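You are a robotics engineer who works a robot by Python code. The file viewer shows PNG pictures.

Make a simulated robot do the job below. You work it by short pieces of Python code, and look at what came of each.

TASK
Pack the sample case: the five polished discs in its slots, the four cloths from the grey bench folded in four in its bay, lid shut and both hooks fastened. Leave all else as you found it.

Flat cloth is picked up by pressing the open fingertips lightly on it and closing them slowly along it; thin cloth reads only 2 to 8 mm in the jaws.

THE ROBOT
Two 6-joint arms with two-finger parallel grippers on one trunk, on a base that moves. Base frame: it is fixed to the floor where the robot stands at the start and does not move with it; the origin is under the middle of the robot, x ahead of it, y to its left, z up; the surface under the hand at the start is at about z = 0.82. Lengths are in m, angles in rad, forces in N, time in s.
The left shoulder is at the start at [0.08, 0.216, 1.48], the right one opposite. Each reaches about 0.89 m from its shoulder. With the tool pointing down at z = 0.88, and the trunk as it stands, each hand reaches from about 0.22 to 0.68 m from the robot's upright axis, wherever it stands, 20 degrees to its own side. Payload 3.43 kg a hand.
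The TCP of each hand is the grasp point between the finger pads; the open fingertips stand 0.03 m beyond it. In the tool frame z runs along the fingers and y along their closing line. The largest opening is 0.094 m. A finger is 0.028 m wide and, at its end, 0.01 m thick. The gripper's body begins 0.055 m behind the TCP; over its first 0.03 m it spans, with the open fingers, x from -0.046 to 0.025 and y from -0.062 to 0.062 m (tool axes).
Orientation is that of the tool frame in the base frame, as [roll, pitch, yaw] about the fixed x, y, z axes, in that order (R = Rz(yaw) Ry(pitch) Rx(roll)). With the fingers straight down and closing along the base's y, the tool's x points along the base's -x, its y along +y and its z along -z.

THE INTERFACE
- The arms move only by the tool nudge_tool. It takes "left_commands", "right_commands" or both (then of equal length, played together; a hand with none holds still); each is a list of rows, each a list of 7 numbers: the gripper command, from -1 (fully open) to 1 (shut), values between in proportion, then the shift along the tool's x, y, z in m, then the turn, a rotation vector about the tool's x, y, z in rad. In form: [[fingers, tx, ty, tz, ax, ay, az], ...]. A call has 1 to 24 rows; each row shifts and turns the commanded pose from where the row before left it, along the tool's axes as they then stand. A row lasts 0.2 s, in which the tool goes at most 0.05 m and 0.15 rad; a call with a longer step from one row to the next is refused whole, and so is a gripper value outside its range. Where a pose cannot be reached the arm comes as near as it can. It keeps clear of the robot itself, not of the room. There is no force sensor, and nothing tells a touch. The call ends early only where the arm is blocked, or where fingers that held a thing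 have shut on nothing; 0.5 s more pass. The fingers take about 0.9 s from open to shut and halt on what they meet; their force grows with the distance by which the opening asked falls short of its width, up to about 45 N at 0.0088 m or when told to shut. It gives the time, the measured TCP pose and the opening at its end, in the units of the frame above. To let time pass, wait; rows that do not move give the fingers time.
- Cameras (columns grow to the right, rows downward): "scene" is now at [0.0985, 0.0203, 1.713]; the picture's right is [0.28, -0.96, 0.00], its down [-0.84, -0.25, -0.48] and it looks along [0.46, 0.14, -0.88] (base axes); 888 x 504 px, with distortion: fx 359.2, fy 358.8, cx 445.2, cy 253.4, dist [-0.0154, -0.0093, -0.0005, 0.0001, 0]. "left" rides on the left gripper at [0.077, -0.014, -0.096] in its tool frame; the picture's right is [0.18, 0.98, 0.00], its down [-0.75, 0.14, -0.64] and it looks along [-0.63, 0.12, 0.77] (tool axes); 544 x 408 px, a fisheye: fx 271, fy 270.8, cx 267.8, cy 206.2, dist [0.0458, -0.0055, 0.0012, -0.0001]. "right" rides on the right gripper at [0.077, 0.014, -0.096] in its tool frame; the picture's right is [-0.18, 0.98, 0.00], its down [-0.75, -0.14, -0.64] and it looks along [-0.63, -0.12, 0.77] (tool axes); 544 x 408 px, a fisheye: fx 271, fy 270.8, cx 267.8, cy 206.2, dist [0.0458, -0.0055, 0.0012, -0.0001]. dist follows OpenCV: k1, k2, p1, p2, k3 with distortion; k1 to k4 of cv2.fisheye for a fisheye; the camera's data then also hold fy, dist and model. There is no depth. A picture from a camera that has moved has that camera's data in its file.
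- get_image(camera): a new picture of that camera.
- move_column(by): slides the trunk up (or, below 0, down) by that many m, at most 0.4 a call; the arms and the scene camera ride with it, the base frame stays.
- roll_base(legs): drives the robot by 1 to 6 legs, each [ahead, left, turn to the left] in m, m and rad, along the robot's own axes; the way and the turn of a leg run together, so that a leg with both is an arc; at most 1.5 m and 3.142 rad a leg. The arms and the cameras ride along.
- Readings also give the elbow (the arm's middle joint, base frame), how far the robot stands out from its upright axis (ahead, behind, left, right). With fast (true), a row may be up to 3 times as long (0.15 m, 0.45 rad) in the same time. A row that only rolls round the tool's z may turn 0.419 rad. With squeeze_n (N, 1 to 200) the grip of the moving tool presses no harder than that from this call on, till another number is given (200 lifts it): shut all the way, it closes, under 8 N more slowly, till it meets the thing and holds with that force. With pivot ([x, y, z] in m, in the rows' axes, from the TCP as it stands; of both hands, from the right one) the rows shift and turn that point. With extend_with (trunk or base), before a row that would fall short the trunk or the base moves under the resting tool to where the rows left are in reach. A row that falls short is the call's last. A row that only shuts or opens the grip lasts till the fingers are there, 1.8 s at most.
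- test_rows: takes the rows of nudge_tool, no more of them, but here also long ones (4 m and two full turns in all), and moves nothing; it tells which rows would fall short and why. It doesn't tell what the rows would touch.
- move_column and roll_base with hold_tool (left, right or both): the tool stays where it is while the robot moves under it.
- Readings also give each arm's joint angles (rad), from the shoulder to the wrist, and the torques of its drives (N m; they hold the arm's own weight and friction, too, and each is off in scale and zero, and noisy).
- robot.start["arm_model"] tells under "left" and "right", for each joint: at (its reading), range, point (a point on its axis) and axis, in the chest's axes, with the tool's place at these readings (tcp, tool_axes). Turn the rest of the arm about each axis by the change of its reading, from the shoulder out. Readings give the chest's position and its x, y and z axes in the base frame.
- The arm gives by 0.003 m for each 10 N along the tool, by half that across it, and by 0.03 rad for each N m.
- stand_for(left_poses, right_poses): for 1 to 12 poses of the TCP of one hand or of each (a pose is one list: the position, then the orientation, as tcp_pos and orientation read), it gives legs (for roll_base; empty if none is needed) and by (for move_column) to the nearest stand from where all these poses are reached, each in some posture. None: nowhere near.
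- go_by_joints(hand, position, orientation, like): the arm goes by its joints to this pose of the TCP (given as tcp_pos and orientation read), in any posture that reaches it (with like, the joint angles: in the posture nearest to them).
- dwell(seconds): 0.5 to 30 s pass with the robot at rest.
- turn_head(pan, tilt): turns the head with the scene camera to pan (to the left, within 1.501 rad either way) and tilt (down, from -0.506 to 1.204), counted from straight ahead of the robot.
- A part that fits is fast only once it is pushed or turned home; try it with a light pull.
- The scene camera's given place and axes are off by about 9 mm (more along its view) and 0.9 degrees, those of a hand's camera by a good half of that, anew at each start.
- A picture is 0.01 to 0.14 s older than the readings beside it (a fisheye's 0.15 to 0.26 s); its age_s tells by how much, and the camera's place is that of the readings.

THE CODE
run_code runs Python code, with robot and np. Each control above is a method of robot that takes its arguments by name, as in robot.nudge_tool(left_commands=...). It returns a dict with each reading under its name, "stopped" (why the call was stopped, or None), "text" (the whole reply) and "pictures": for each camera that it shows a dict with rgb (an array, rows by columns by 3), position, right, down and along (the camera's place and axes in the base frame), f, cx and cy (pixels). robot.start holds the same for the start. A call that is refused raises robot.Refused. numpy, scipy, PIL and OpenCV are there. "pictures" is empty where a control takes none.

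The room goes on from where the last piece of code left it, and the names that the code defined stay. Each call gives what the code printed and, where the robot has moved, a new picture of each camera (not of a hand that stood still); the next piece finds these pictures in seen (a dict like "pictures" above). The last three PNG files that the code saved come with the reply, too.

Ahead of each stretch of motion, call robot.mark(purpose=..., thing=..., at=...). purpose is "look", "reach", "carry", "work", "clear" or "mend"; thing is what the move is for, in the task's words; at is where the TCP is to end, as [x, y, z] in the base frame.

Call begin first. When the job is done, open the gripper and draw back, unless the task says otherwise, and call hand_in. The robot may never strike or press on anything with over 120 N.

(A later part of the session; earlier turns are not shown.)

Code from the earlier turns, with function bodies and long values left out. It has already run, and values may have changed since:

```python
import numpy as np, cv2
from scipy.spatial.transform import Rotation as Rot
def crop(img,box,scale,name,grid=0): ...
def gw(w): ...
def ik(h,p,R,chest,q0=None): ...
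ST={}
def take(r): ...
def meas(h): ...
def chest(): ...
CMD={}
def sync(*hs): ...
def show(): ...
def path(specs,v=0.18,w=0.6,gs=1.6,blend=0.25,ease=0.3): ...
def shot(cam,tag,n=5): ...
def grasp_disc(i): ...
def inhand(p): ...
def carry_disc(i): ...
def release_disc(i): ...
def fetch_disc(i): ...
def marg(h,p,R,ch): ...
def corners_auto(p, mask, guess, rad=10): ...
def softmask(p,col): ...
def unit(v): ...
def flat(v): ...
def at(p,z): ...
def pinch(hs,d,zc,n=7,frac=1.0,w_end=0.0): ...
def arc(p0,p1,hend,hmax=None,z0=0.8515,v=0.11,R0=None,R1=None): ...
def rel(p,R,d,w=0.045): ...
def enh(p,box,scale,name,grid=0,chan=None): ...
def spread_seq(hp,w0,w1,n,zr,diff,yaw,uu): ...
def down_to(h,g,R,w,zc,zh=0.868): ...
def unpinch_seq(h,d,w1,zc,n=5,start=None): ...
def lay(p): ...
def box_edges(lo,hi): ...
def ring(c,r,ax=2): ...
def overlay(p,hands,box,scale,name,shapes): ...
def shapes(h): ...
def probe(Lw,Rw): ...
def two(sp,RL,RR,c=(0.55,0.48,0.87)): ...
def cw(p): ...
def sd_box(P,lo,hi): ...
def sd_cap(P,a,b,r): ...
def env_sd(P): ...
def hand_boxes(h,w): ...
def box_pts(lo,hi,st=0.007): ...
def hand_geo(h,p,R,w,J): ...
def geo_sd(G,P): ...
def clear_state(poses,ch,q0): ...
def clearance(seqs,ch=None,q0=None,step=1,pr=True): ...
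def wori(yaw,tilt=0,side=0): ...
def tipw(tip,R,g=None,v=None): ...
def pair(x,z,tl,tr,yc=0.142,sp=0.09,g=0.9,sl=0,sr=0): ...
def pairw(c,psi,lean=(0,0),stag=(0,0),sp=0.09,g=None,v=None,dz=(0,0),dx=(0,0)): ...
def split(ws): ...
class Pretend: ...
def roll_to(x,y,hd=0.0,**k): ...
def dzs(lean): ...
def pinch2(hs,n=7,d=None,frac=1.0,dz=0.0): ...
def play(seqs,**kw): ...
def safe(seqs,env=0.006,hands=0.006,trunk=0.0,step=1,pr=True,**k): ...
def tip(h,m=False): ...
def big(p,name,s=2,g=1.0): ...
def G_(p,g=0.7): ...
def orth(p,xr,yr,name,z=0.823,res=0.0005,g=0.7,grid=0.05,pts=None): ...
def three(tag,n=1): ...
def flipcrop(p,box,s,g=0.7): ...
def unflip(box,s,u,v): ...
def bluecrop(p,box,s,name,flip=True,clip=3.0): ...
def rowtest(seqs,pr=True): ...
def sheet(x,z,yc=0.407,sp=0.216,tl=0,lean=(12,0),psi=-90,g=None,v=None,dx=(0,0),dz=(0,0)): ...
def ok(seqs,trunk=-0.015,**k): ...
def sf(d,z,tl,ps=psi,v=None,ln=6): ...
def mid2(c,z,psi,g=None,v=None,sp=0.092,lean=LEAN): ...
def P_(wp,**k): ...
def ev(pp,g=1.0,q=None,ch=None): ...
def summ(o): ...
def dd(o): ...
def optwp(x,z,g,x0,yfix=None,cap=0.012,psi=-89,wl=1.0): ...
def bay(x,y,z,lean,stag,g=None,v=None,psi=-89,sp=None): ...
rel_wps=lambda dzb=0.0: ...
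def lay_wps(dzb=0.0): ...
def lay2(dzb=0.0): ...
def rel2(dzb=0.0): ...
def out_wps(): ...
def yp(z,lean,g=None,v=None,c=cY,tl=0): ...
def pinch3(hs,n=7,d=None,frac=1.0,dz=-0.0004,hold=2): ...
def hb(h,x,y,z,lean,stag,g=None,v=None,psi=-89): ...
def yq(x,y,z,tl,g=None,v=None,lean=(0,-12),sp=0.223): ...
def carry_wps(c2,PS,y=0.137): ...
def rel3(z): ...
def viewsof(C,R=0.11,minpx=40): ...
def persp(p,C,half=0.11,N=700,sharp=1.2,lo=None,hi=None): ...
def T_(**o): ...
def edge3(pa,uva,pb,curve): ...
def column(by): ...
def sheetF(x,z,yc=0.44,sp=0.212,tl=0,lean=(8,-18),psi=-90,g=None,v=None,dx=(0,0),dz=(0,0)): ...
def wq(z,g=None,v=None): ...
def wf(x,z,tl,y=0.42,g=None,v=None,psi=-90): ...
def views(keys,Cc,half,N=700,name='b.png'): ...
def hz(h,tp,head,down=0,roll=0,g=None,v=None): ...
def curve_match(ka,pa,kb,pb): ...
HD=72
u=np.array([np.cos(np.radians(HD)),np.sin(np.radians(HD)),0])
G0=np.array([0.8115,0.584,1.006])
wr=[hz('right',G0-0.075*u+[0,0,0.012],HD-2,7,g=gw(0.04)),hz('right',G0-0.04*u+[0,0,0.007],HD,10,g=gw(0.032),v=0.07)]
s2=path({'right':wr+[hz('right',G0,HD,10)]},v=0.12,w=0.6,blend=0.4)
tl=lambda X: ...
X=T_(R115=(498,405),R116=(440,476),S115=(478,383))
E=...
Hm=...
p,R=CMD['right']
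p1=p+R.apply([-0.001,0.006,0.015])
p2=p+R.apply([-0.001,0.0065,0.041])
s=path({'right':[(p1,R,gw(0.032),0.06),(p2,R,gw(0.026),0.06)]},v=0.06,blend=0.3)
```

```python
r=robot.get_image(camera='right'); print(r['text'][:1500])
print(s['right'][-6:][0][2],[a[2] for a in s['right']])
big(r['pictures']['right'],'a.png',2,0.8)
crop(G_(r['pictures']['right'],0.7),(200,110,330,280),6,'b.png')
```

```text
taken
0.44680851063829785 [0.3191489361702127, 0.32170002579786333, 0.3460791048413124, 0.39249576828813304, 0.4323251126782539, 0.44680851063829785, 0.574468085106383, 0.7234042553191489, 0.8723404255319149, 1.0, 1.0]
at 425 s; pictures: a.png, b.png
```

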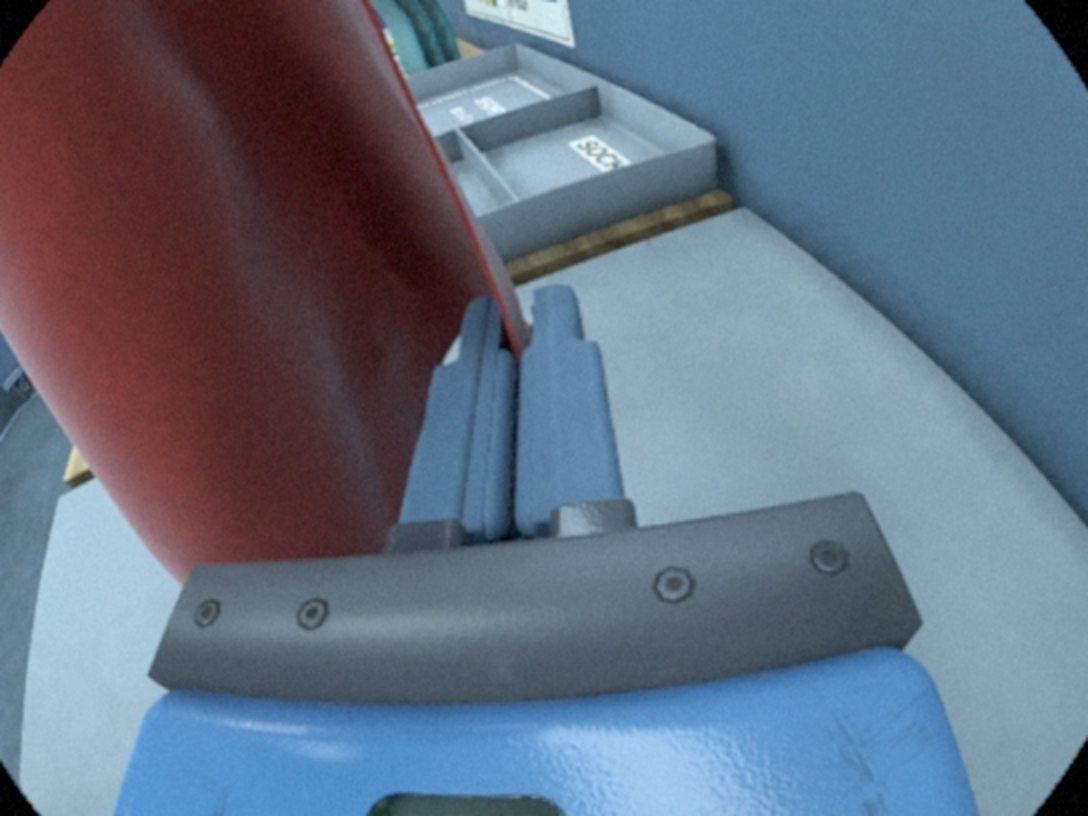

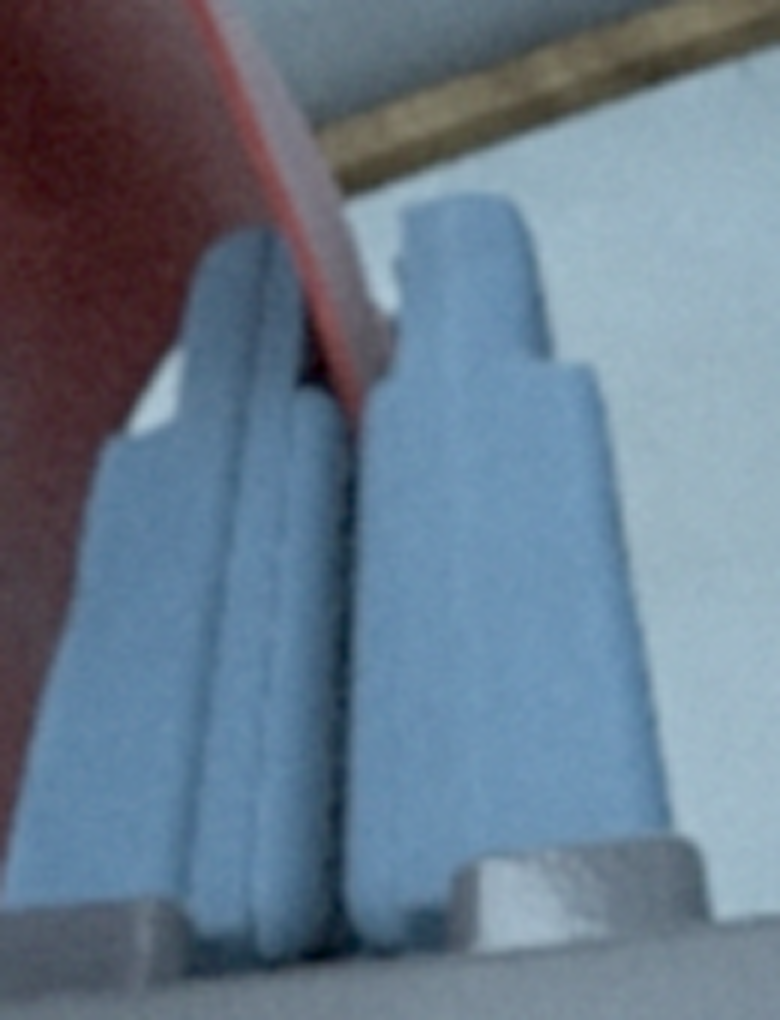

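```python
def sheetR(x,z,yc=0.43,sp=0.184,ll=30,tl=0,rl=0,g=None,v=None,lpsi=0,rpsi=-90,dzl=0):
    # left closes along y and leans forward by ll; its contact edge is at x,z
    a=np.radians(ll); Z=Rot.from_euler('z',lpsi,degrees=True)
    L=hb('left',*(np.array([x,yc+sp/2,z+dzl])+Z.apply([0.013*np.cos(a),0,0.013*np.sin(a)])),ll,0,g,v,psi=lpsi)
    Rr=hb('right',x,yc-sp/2,z,rl,tl,g,v,psi=rpsi)
    return [L,Rr]
ch=chest(); 
q0={'left':np.array([0,0,0,1.9,0,-1.5,0.]),'right':np.array([0.3,0,0,1.9,0,-1.6,1.6])}
for cz in (1.48,1.42):
  for (x,z,ll,tl,rl) in [(0.44,1.035,25,20,-10),(0.44,1.035,30,25,-25),(0.46,1.04,25,20,-15),(0.46,1.04,35,30,-25),(0.48,1.06,35,25,-20),(0.70,0.821,30,0,0),(0.70,0.821,30,-10,-10),(0.72,0.821,30,0,-10),(0.72,0.821,30,-10,-15)]:
    w=sheetR(x,z,ll=ll,tl=tl,rl=rl,g=1)
    o,qs=clear_state({'left':w[0][:3],'right':w[1][:3]},[ch[0],ch[1],cz,ch[3]],q0)
    print(cz,(x,z,ll,tl,rl),{k:(round(v[0],3),v[1]) for k,v in o.items() if (('ik' in k and v[0]<1) or ('joint' in k and v[0]<0.2) or ('trunk' in k and v[0]<0.03) or ('env' in k and v[0]<0.03) or (k=='hands' and v[0]<0.03))},np.round(qs['right'][3],2))
```

```text
1.48 (0.44, 1.035, 25, 20, -10) {'left:ik': (np.float64(-0.013), ''), 'left:joint': (np.float64(0.0), 'J3'), 'left:trunk': (np.float64(0.011), np.str_('fore')), 'right:joint': (np.float64(0.169), 'J3'), 'right:trunk': (np.float64(-0.018), np.str_('fore'))} 2.4
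1.48 (0.44, 1.035, 30, 25, -25) {'left:ik': (np.float64(-0.013), ''), 'left:joint': (np.float64(0.0), 'J3'), 'left:trunk': (np.float64(0.008), np.str_('fore')), 'right:joint': (np.float64(0.12), 'J3'), 'right:trunk': (np.float64(-0.019), np.str_('fore'))} 2.45
1.48 (0.46, 1.04, 25, 20, -15) {'left:ik': (np.float64(-0.007), ''), 'left:joint': (np.float64(0.0), 'J3'), 'left:trunk': (np.float64(0.013), np.str_('fore')), 'right:joint': (np.float64(0.16), 'J3'), 'right:trunk': (np.float64(-0.012), np.str_('fore'))} 2.41
1.48 (0.46, 1.04, 35, 30, -25) {'left:ik': (np.float64(-0.007), ''), 'left:joint': (np.float64(0.0), 'J3'), 'left:trunk': (np.float64(0.009), np.str_('fore')), 'right:joint': (np.float64(0.134), 'J3'), 'right:trunk': (np.float64(-0.015), np.str_('fore'))} 2.43
1.48 (0.48, 1.06, 35, 25, -20) {'left:ik': (np.float64(-0.017), ''), 'left:joint': (np.float64(0.0), 'J3'), 'left:trunk': (np.float64(0.011), np.str_('fore')), 'right:joint': (np.float64(0.118), 'J3'), 'right:trunk': (np.float64(-0.016), np.str_('fore'))} 2.45
1.48 (0.7, 0.821, 30, 0, 0) {} 0.65
1.48 (0.7, 0.821, 30, -10, -10) {'right:ik': (np.float64(-0.004), ''), 'right:joint': (np.float64(0.183), 'J3')} 0.22
1.48 (0.72, 0.821, 30, 0, -10) {} 0.6
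1.48 (0.72, 0.821, 30, -10, -15) {'right:ik': (np.float64(-0.013), ''), 'right:joint': (np.float64(0.183), 'J3')} 0.22
1.42 (0.44, 1.035, 25, 20, -10) {'left:ik': (np.float64(-0.061), ''), 'left:joint': (np.float64(0.0), 'J3'), 'left:trunk': (np.float64(0.007), np.str_('fore')), 'right:joint': (np.float64(0.015), 'J5'), 'right:trunk': (np.float64(-0.035), np.str_('fore'))} 2.53
1.42 (0.44, 1.035, 30, 25, -25) {'left:ik': (np.float64(-0.066), ''), 'left:joint': (np.float64(0.0), 'J3'), 'left:trunk': (np.float64(-0.004), np.str_('fore')), 'right:ik': (np.float64(-0.011), ''), 'right:joint': (np.float64(0.0), 'J3'), 'right:trunk': (np.float64(-0.04), np.str_('fore'))} 2.57
1.42 (0.46, 1.04, 25, 20, -15) {'left:ik': (np.float64(-0.052), ''), 'left:joint': (np.float64(0.0), 'J3'), 'left:trunk': (np.float64(0.013), np.str_('fore')), 'right:joint': (np.float64(0.03), 'J3'), 'right:trunk': (np.float64(-0.028), np.str_('fore'))} 2.54
1.42 (0.46, 1.04, 35, 30, -25) {'left:ik': (np.float64(-0.06), ''), 'left:joint': (np.float64(0.0), 'J3'), 'left:trunk': (np.float64(-0.002), np.str_('fore')), 'right:ik': (np.float64(-0.006), ''), 'right:joint': (np.float64(0.0), 'J3'), 'right:trunk': (np.float64(-0.039), np.str_('fore'))} 2.57
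1.42 (0.48, 1.06, 35, 25, -20) {'left:ik': (np.float64(-0.066), ''), 'left:joint': (np.float64(0.0), 'J3'), 'left:trunk': (np.float64(0.002), np.str_('fore')), 'right:ik': (np.float64(-0.004), ''), 'right:joint': (np.float64(0.0), 'J3'), 'right:trunk': (np.float64(-0.029), np.str_('fore'))} 2.57
1.42 (0.7, 0.821, 30, 0, 0) {} 1.01
1.42 (0.7, 0.821, 30, -10, -10) {} 0.83
1.42 (0.72, 0.821, 30, 0, -10) {} 0.98
1.42 (0.72, 0.821, 30, -10, -15) {'right:env': (np.float64(0.022), 'fore-lid')} 0.69
at 425 s; pictures: none, as the robot has not moved
```

```python
from scipy.spatial.transform import Slerp
def lcon(p,R): return p+R.apply([0.013,0,0.03])
Lc0=lcon(*CMD['left']); Rc0=tip('right'); print(Lc0,Rc0,np.linalg.norm(Lc0-Rc0))
SPR=0.182
fin=sheetR(0.725,1.085,yc=0.44,sp=SPR,ll=50,tl=42,rl=-12)
Lc1=lcon(*fin[0][:2]); Rc1=fin[1][0]+fin[1][1].apply([0,0,0.03]); print(Lc1,Rc1)
d0=unit(Rc0-Lc0); d1=unit(Rc1-Lc1); rv=np.cross(d0,d1); rv=unit(rv)*np.arccos(d0@d1)
SL=Slerp([0,1],Rot.concatenate([CMD['left'][1],fin[0][1]])); SR=Slerp([0,1],Rot.concatenate([CMD['right'][1],fin[1][1]]))
wp=[]
for t in (0.2,0.4,0.6,0.8,1.0):
    m=(Lc0+Rc0)/2*(1-t)+(Lc1+Rc1)/2*t+[0,0,0.02*np.sin(np.pi*t)]; d=Rot.from_rotvec(rv*t).apply(d0); sp=SPR-0.004*np.sin(np.pi*t)
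    Rl=SL(t); Rr=SR(t)
    wp.append([(m-d*sp/2-Rl.apply([0.013,0,0.03]),Rl,None,None),(m+d*sp/2-Rr.apply([0,0,0.03]),Rr,None,None)])
    print(t,np.round(m-d*sp/2,3),np.round(m+d*sp/2,3),np.round(Rr.inv().apply(-d),2))
s=P_(wp,v=0.12,w=0.5,blend=0.6); print(ok(s))
```

```text
[0.7544 0.589  1.1783] [0.8177 0.5822 1.0051] 0.1845694586764032
[0.725 0.531 1.085] [0.725 0.349 1.085]
0.2 [0.745 0.587 1.182] [0.803 0.526 1.023] [ 0.95 -0.27 -0.15]
0.4 [0.737 0.581 1.175] [0.786 0.473 1.041] [ 0.98 -0.18 -0.06]
0.6 [0.732 0.571 1.155] [0.767 0.425 1.059] [ 0.99 -0.1   0.03]
0.8 [0.728 0.555 1.124] [0.747 0.383 1.073] [ 0.99 -0.04  0.12]
1.0 [0.725 0.531 1.085] [0.725 0.349 1.085] [0.98 0.   0.21]
n=17 left:ik -0.004 @9; left:joint 0.000 J5@8; left:env 0.270 upper-hookL@15; right:joint 0.036 J5@16; right:env 0.064 fore-front@1; hands 0.061 l.body-r.cam@16
UNSAFE [('left:ik', np.float64(-0.004), '', 9), ('left:joint', np.float64(0.0), 'J5', 8)]
left hand would fall short: row 9 (row 9: joint 5 at its end (1 is at the shoulder); short by 0.007 m and 0.035 rad; another posture of the arm reaches the last pose; with extend_with the robot looks for a place from which the rows are in reach)
False
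at 425 s; pictures: scene
```

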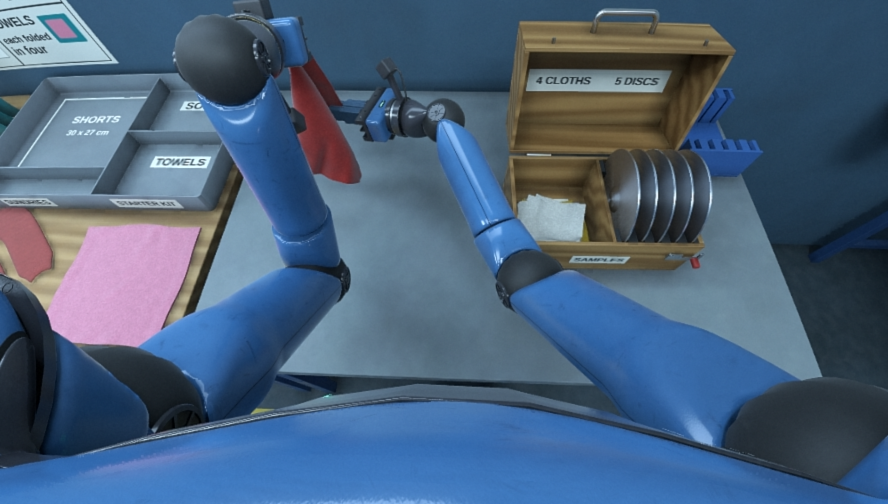

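```python
fin=sheetR(0.735,1.08,yc=0.44,sp=SPR,ll=58,tl=48,rl=-12)
Lc1=lcon(*fin[0][:2]); Rc1=fin[1][0]+fin[1][1].apply([0,0,0.03])
d1=unit(Rc1-Lc1); rv=np.cross(d0,d1); rv=unit(rv)*np.arccos(d0@d1)
SL=Slerp([0,1],Rot.concatenate([CMD['left'][1],fin[0][1]])); SR=Slerp([0,1],Rot.concatenate([CMD['right'][1],fin[1][1]]))
wp=[]
for t in (0.2,0.4,0.6,0.8,1.0):
    m=(Lc0+Rc0)/2*(1-t)+(Lc1+Rc1)/2*t+[0,0,0.012*np.sin(np.pi*t)]; d=Rot.from_rotvec(rv*t).apply(d0); sp=SPR-0.004*np.sin(np.pi*t)
    Rl=SL(t); Rr=SR(t)
    wp.append([(m-d*sp/2-Rl.apply([0.013,0,0.03]),Rl,None,None),(m+d*sp/2-Rr.apply([0,0,0.03]),Rr,None,None)])
s=P_(wp,v=0.11,w=0.5,blend=0.7); assert ok(s)
robot.mark(purpose='work',thing='red cloth',at=[float(a) for a in fin[0][0]])
play(s); show()
S118,L118,R118=three('118',1)
```

```text
n=17 left:joint 0.098 J5@5; left:env 0.275 upper-hookL@0; right:joint 0.180 J5@16; right:env 0.064 fore-front@1; hands 0.061 l.body-r.cam@16
left tcp [0.7174 0.5303 1.1053] err mm [ 1.  -0.7 -1.6] rot [ 0.003 -0.002  0.001] w 0.0022 q [-0.037, 0.311, 0.0, 2.426, -0.037, -1.721, 0.014] tq [0.68, 13.36, 0.1, 5.23, -0.03, 1.03, -0.07]
right tcp [0.7135 0.3434 1.0995] err mm [ 0.3  0.6 -0.1] rot [-0.003 -0.001  0.002] w 0.0019 q [-0.529, 0.487, 0.0, 2.185, -0.192, -1.824, 1.866] tq [-0.6, 15.25, 0.88, 3.96, -0.22, 1.03, 0.02]
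clock 429.1 base [0.1554, 0.3319, -0.003] chest [0.1573, 0.3274, 1.2702] stopped None
at 430 s; pictures: scene, right, left
```

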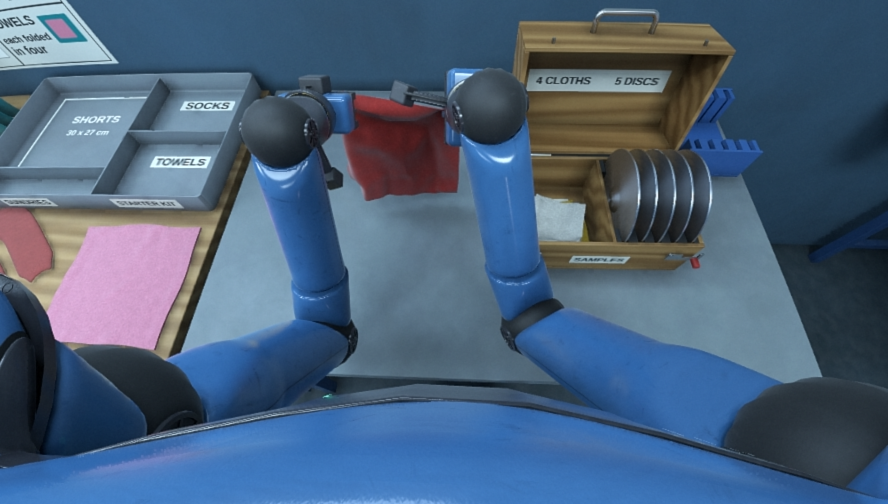

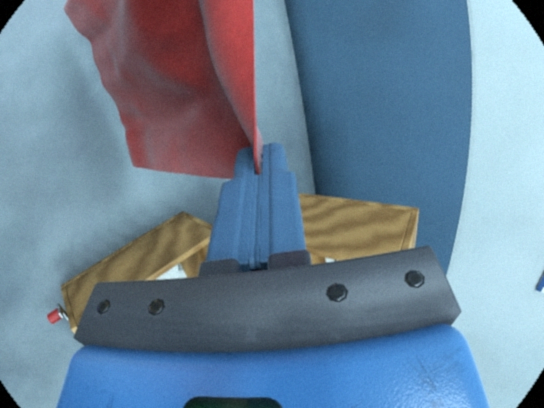

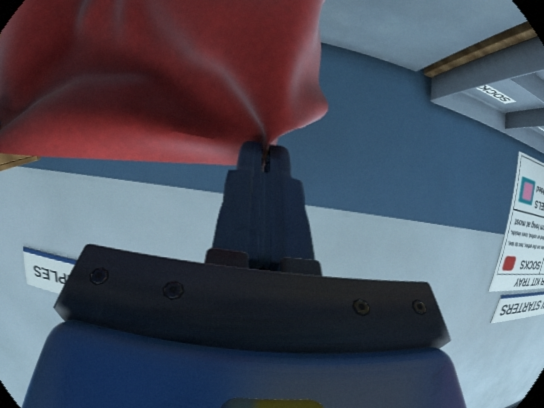

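```python
S119,L119,R119=three('119',2)
views(['S119','R119'],[0.735,0.44,0.95],0.17,800)
ch=chest(); chH=[ch[0],ch[1],1.48,ch[3]]
def lay_wps(x0=0.49,x1=0.755,yc=0.43):
    return [sheetR(0.62,1.085,yc+0.005,SPR,45,32,-12,v=0.12),sheetR(x0+0.015,1.068,yc,SPR,30,18,-12,v=0.09),sheetR(x0,1.045,yc,SPR,27,15,-12,v=0.05),
     sheetR(x0+0.055,1.012,yc,SPR,30,15,-8,v=0.1),sheetR(x0+0.16,0.92,yc,SPR,30,12,-3,v=0.12),sheetR(x1-0.017,0.842,yc,SPR,30,8,0,v=0.09),sheetR(x1,0.8235,yc,SPR,30,8,0,v=0.04)]
wp=lay_wps(); s=P_(wp,v=0.12,w=0.5,blend=0.35)
q0={h:ik(h,*CMD[h],chH,ST[h+'_joint angles'])[0] for h in CMD}; print(q0)
W,q=clearance(s,ch=chH,q0=q0); print(q)
```

```text
{'left': array([-0.0357, -0.0979,  0.    ,  2.1017, -0.0392, -0.9923,  0.0419]), 'right': array([-0.525 ,  0.1138,  0.    ,  1.9226, -0.1968, -1.2007,  1.9892])}
n=34 left:ik -0.005 @11; left:joint 0.000 J3@10; left:env 0.241 body-leftwall@33; left:table 0.024 finA@33; left:trunk 0.015 fore@12; right:joint 0.138 J5@11; right:env 0.063 plug-leftwall@33; right:table 0.025 finB@33; right:trunk 0.007 fore@11; hands 0.035 r.cam-l.body@31
{'left': array([-0.05  ,  0.198 ,  0.    ,  1.1751, -0.0352, -0.8506,  0.0691]), 'right': array([-0.4408,  0.7905,  0.    ,  0.2386, -0.0752, -0.9041,  2.0515])}
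at 430 s; pictures: b.png
```

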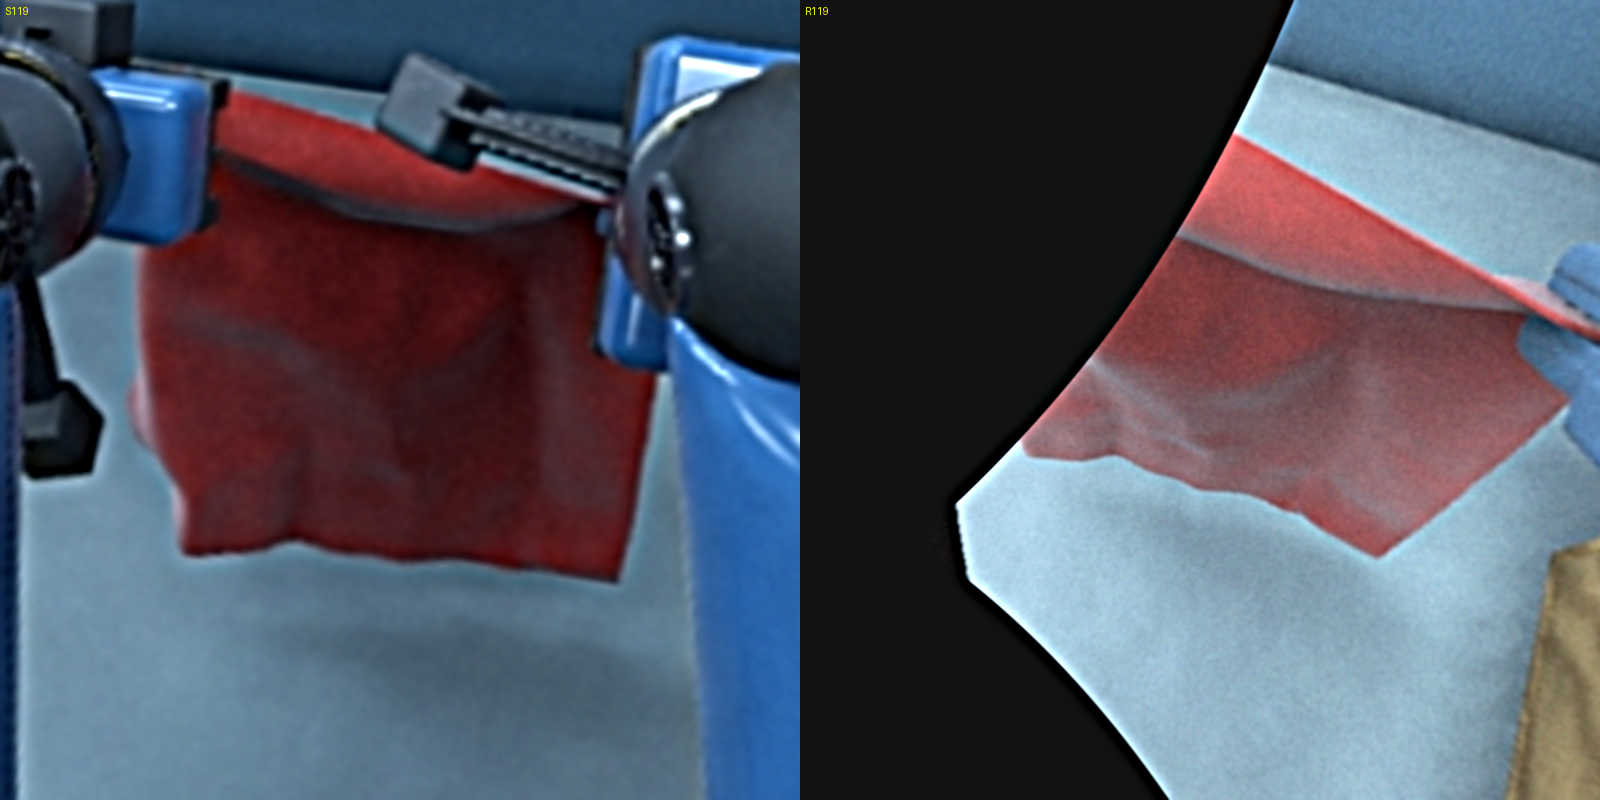

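```python
a=T_(S119=(618,582),R119=(580,558)); b=T_(S119=(185,555),R119=(225,453)); print(a,b,np.linalg.norm(a[0]-b[0]))
print(T_(S119=(297,541),R119=(312,455)))
big(L119,'a.png',2,0.7); big(R119,'b.png',2,0.7); crop(G_(S119,0.7),(320,80,480,220),7,'c.png')
```

```text
(array([0.7237, 0.3349, 0.8672]), np.float64(1.4)) (array([0.6992, 0.5327, 0.8599]), np.float64(0.0)) 0.1994451804381344
(array([0.7183, 0.4858, 0.8603]), np.float64(1.0))
at 430 s; pictures: a.png, b.png, c.png
```

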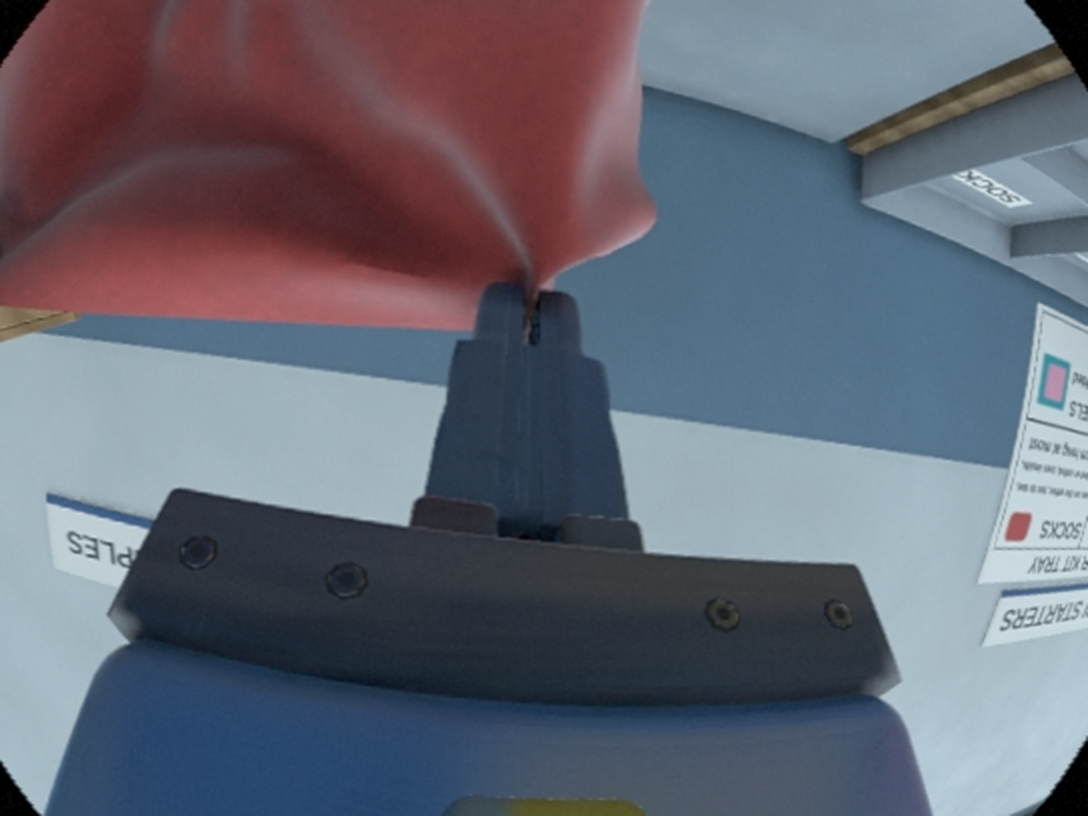

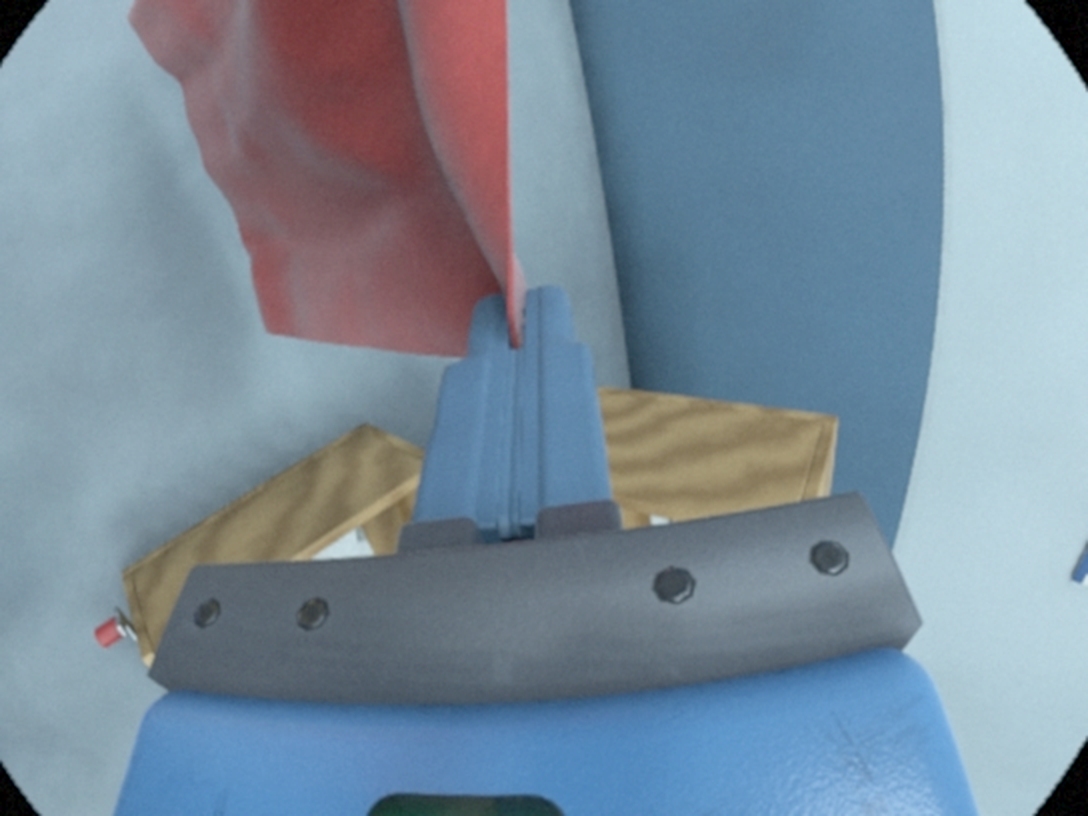

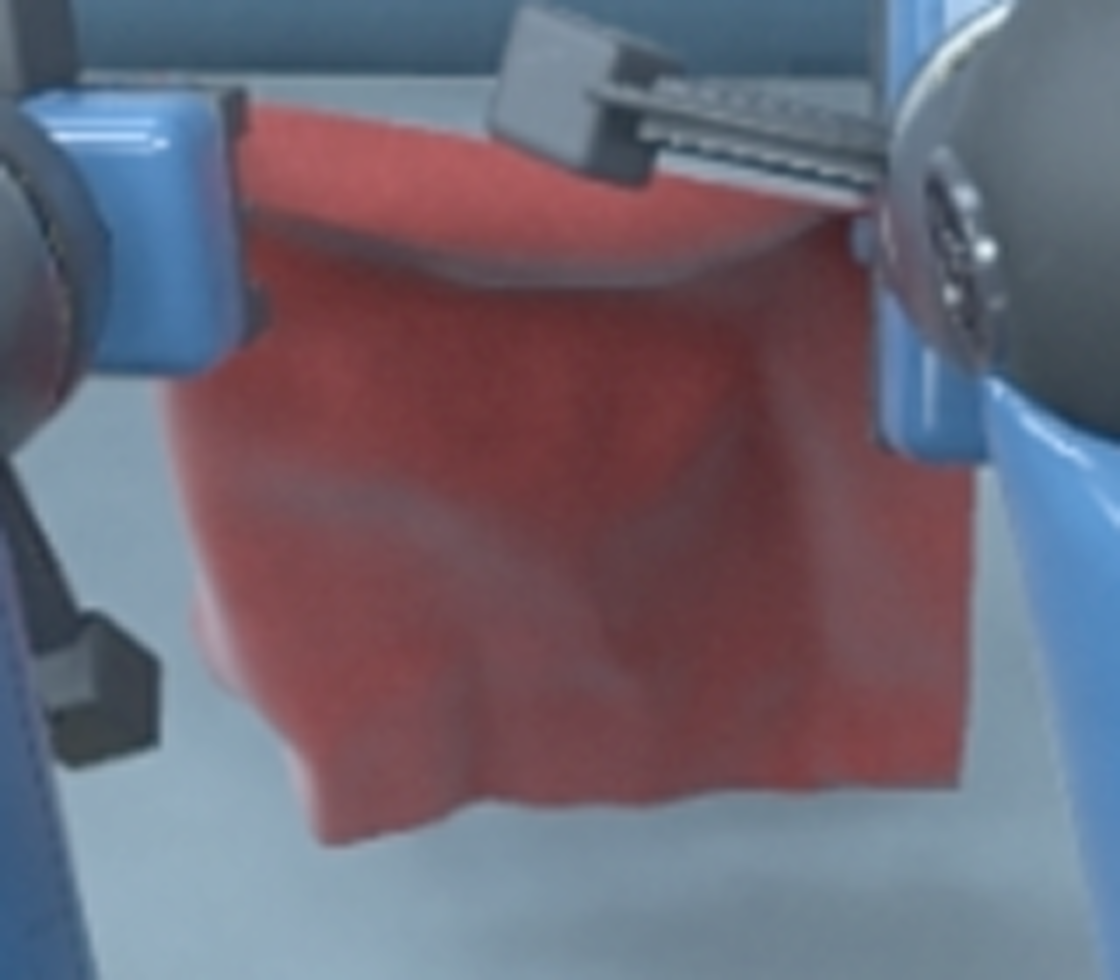

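```python
def lay_wps(x0=0.50,x1=0.748):
    return [sheetR(0.62,1.078,0.475,SPR,45,32,-12,v=0.12),sheetR(x0+0.012,1.058,0.495,SPR,28,18,-14,v=0.09),sheetR(x0,1.04,0.488,SPR,25,15,-14,v=0.04),
     sheetR(x0+0.05,1.008,0.45,SPR,29,15,-8,v=0.09),sheetR(x0+0.15,0.92,0.423,SPR,30,13,-3,v=0.11),sheetR(x1-0.017,0.842,0.412,SPR,30,11,0,v=0.09),sheetR(x1,0.8235,0.41,SPR,30,11,0,v=0.04)]
wp=lay_wps(); s=P_(wp,v=0.12,w=0.5,blend=0.35)
W,q=clearance(s,ch=chH,q0=q0); print(q)
```

```text
n=35 left:joint 0.033 J3@11; left:env 0.222 body-leftwall@34; left:table 0.024 finA@34; left:trunk 0.036 fore@12; right:joint 0.200 J5@11; right:env 0.043 plug-leftwall@34; right:table 0.024 finB@34; right:trunk 0.021 fore@11; hands 0.034 r.cam-l.body@34
{'left': array([-0.1001,  0.1808,  0.    ,  1.1982, -0.0679, -0.859 ,  0.1337]), 'right': array([-0.4212,  0.5544,  0.    ,  0.6879, -0.0886, -1.0684,  2.025 ])}
at 430 s; pictures: none, as the robot has not moved
```

```python
robot.mark(purpose='work',thing='red cloth',at=[float(a) for a in wp[-1][0][0]])
r=take(robot.move_column(by=0.21,hold_tool='both')); print(r['text'][:600]); show()
```

```text
clock: 433.7
left_tcp_pos: [0.7167, 0.5307, 1.1049]
left_orientation: [3.136, 1.014, 3.138]
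left_width: 0.0022
left_joint angles: [-0.037, -0.099, 0.0, 2.103, -0.044, -0.988, 0.044]
left_joint torques: [0.27, 8.82, 0.16, 8.43, -0.04, 1.04, -0.06]
left_elbow: [0.239, 0.543, 1.114]
right_tcp_pos: [0.7136, 0.344, 1.0985]
right_orientation: [2.292, -0.136, 1.73]
right_width: 0.0019
right_joint angles: [-0.529, 0.117, 0.0, 1.92, -0.201, -1.201, 1.988]
right_joint torques: [-0.17, 12.32, 0.75, 6.46, -0.2, 0.85, 0.04]
right_elbow: [0.304, 0.151, 1.123]
trunk travel left (down, up): [-0.812, 0.028]
ro
left tcp [0.7167 0.5307 1.1049] err mm [ 0.3 -0.3 -2. ] rot [ 0.003 -0.002  0.001] w 0.0022 q [-0.037, -0.099, 0.0, 2.103, -0.044, -0.988, 0.044] tq [0.27, 8.82, 0.16, 8.43, -0.04, 1.04, -0.06]
right tcp [0.7136 0.344  1.0985] err mm [ 0.4  1.2 -1.1] rot [-0.003 -0.001  0.002] w 0.0019 q [-0.529, 0.117, 0.0, 1.92, -0.201, -1.201, 1.988] tq [-0.17, 12.32, 0.75, 6.46, -0.2, 0.85, 0.04]
clock 433.7 base [0.1554, 0.3319, -0.003] chest [0.1573, 0.3275, 1.4784] stopped None
at 434 s; pictures: scene
```

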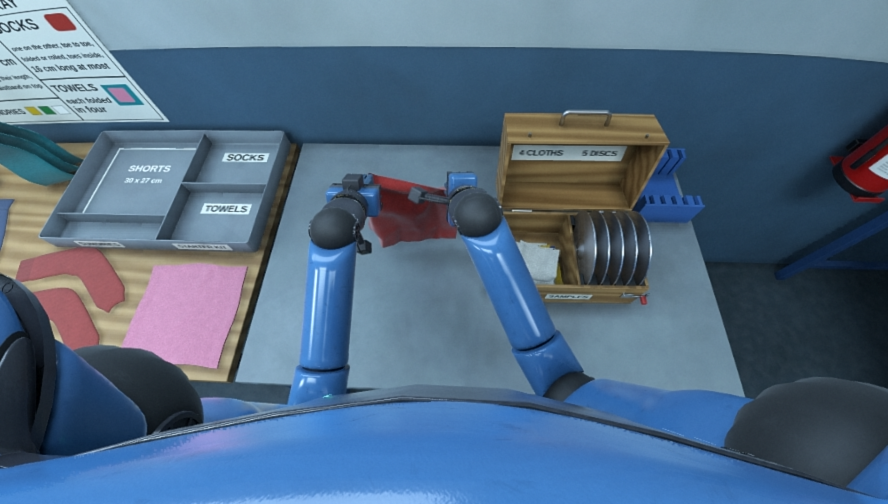

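```python
sync()
wp=lay_wps(); w1=wp[:4]+[sheetR(0.60,0.964,0.435,SPR,30,14,-5,v=0.09)]
s=P_(w1,v=0.12,w=0.5,blend=0.35); assert ok(s)
play(s); show()
S120,L120,R120=three('120',1)
crop(G_(S120,0.7),(290,200,480,370),5,'c.png')
```

```text
n=23 left:joint 0.029 J3@11; left:env 0.266 body-hookL@22; left:trunk 0.036 fore@12; right:joint 0.195 J5@11; right:env 0.104 tipB-hookL@22; right:trunk 0.021 fore@11; hands 0.045 r.cam-l.body@22
left tcp [0.5966 0.5263 0.9975] err mm [0.3 0.3 1. ] rot [0.001 0.004 0.002] w 0.0022 q [-0.061, -0.26, 0.0, 2.126, -0.037, -1.346, 0.066] tq [0.46, 4.32, 0.24, 8.31, 0.03, 0.71, -0.13]
right tcp [0.5919 0.3416 0.9941] err mm [-0.9  0.2  1.1] rot [ 0.001 -0.001 -0.002] w 0.0019 q [-0.611, 0.066, 0.0, 1.85, -0.066, -1.665, 2.154] tq [-0.26, 10.13, 0.82, 6.09, 0.03, 0.26, 0.19]
clock 439.3 base [0.1554, 0.3319, -0.003] chest [0.1572, 0.3277, 1.4784] stopped None
at 440 s; pictures: scene, right, left, c.png
```

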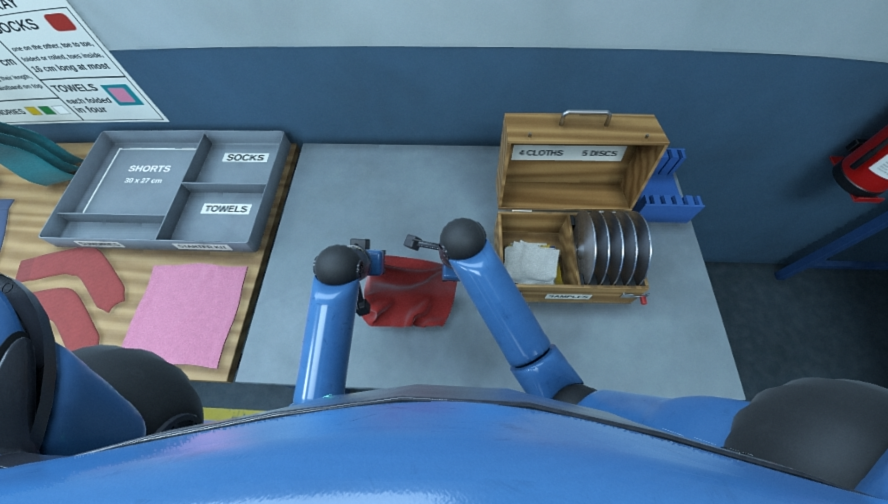

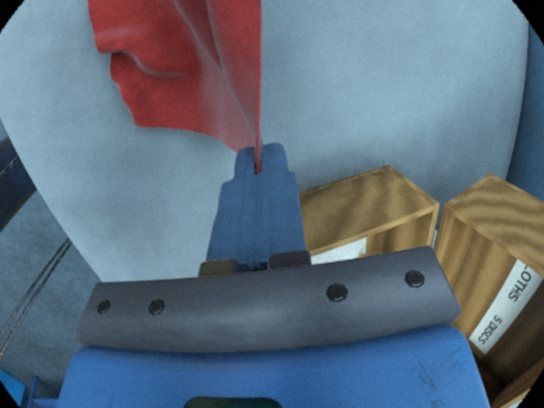

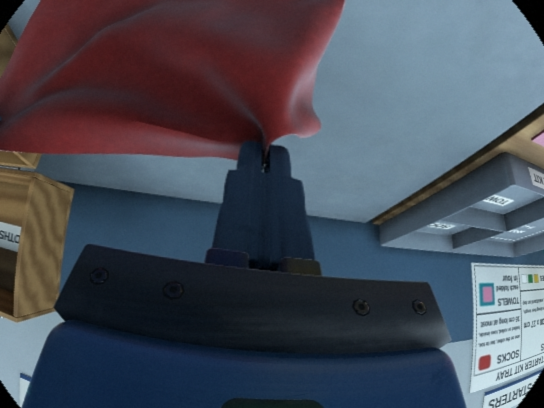

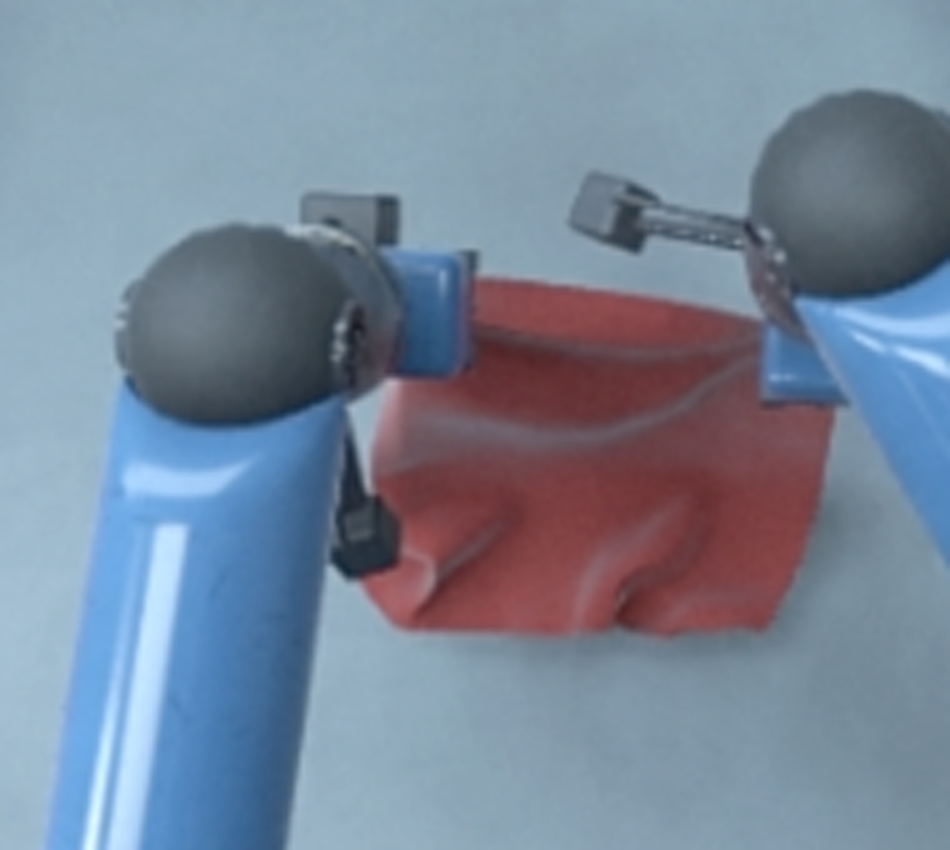

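```python
S121=shot('scene','S121',6); R121=shot('right','R121',3)
orth(S121,(0.42,0.68),(0.28,0.64),'a.png',z=0.823,res=0.0004,g=0.7)
orth(R121,(0.42,0.68),(0.28,0.64),'b.png',z=0.823,res=0.0004,g=0.7)
```

```text
at 440 s; pictures: a.png, b.png
```

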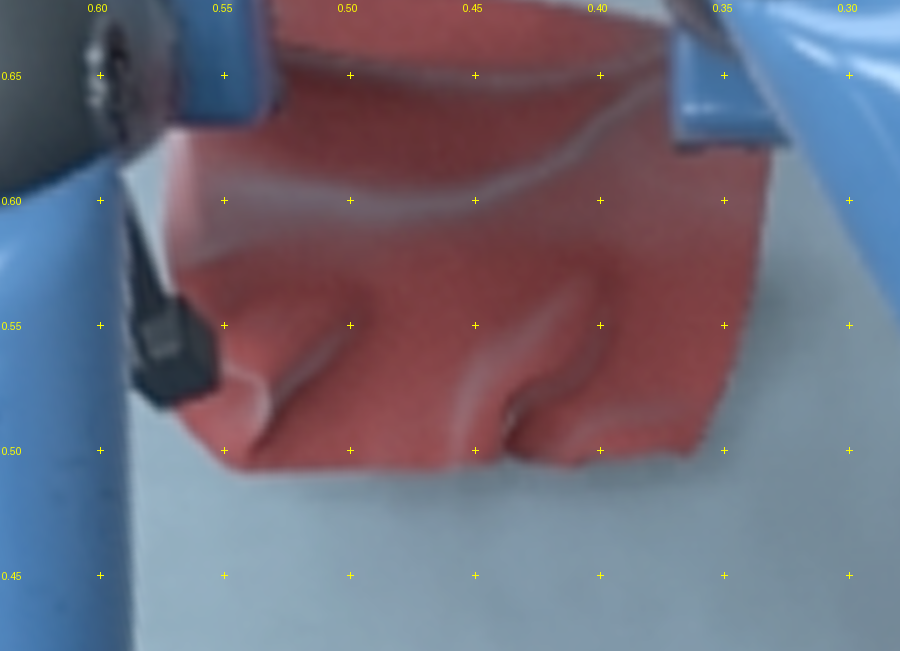

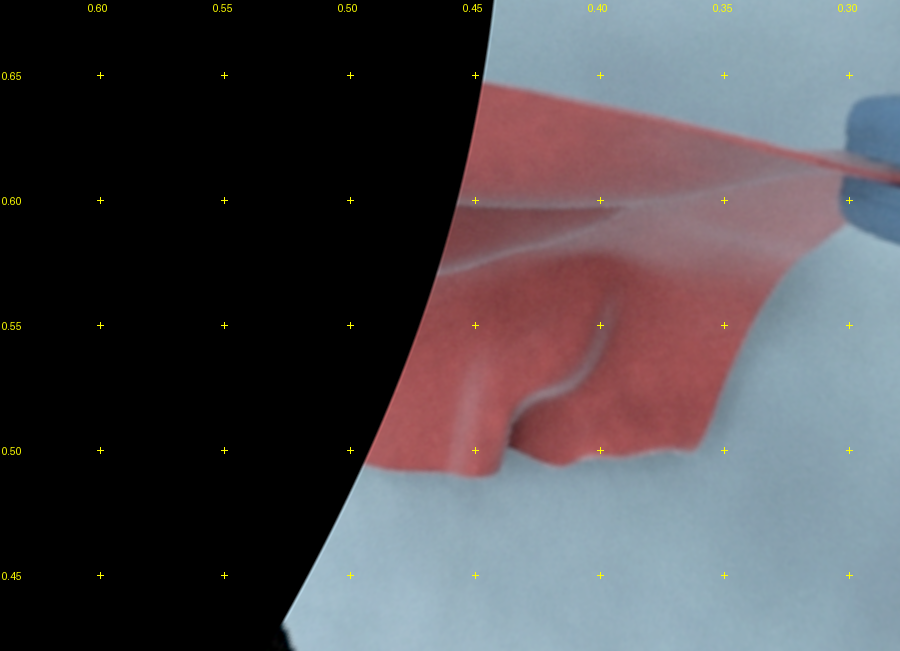

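```python
w2=[sheetR(0.66,0.917,0.415,SPR,30,14,-3,v=0.1),sheetR(0.74,0.845,0.398,SPR,30,13,0,v=0.09),sheetR(0.762,0.826,0.394,SPR,30,13,0,v=0.04)]
s=P_(w2,v=0.1,w=0.5,blend=0.35); assert ok(s)
play(s); show()
S122=shot('scene','S122',4); R122=shot('right','R122',2); L122=shot('left','L122',2)
orth(S122,(0.46,0.82),(0.24,0.62),'a.png',z=0.823,res=0.0004,g=0.7)
```

```text
n=16 left:joint 0.463 J3@0; left:env 0.205 body-leftwall@15; left:table 0.026 finA@15; right:joint 0.357 J5@0; right:env 0.027 plug-leftwall@15; right:table 0.025 finB@15; hands 0.034 l.body-r.cam@12
left tcp [0.7587 0.4847 0.8581] err mm [ 0.4 -0.3 -0.4] rot [0.001 0.004 0.001] w 0.0022 q [-0.134, 0.23, 0.0, 1.143, -0.094, -0.86, 0.183] tq [0.43, 14.33, 0.16, 7.78, -0.08, 0.69, -0.06]
right tcp [0.7554 0.304  0.8581] err mm [0.1 1.  2.9] rot [ 0.002 -0.002 -0.005] w 0.0019 q [-0.391, 0.543, 0.0, 0.728, -0.098, -1.059, 2.002] tq [-0.01, 15.85, 0.91, 4.18, -0.07, -0.03, 0.13]
clock 443.7 base [0.1554, 0.3319, -0.003] chest [0.1564, 0.3276, 1.4784] stopped None
at 444 s; pictures: scene, right, left, a.png
```

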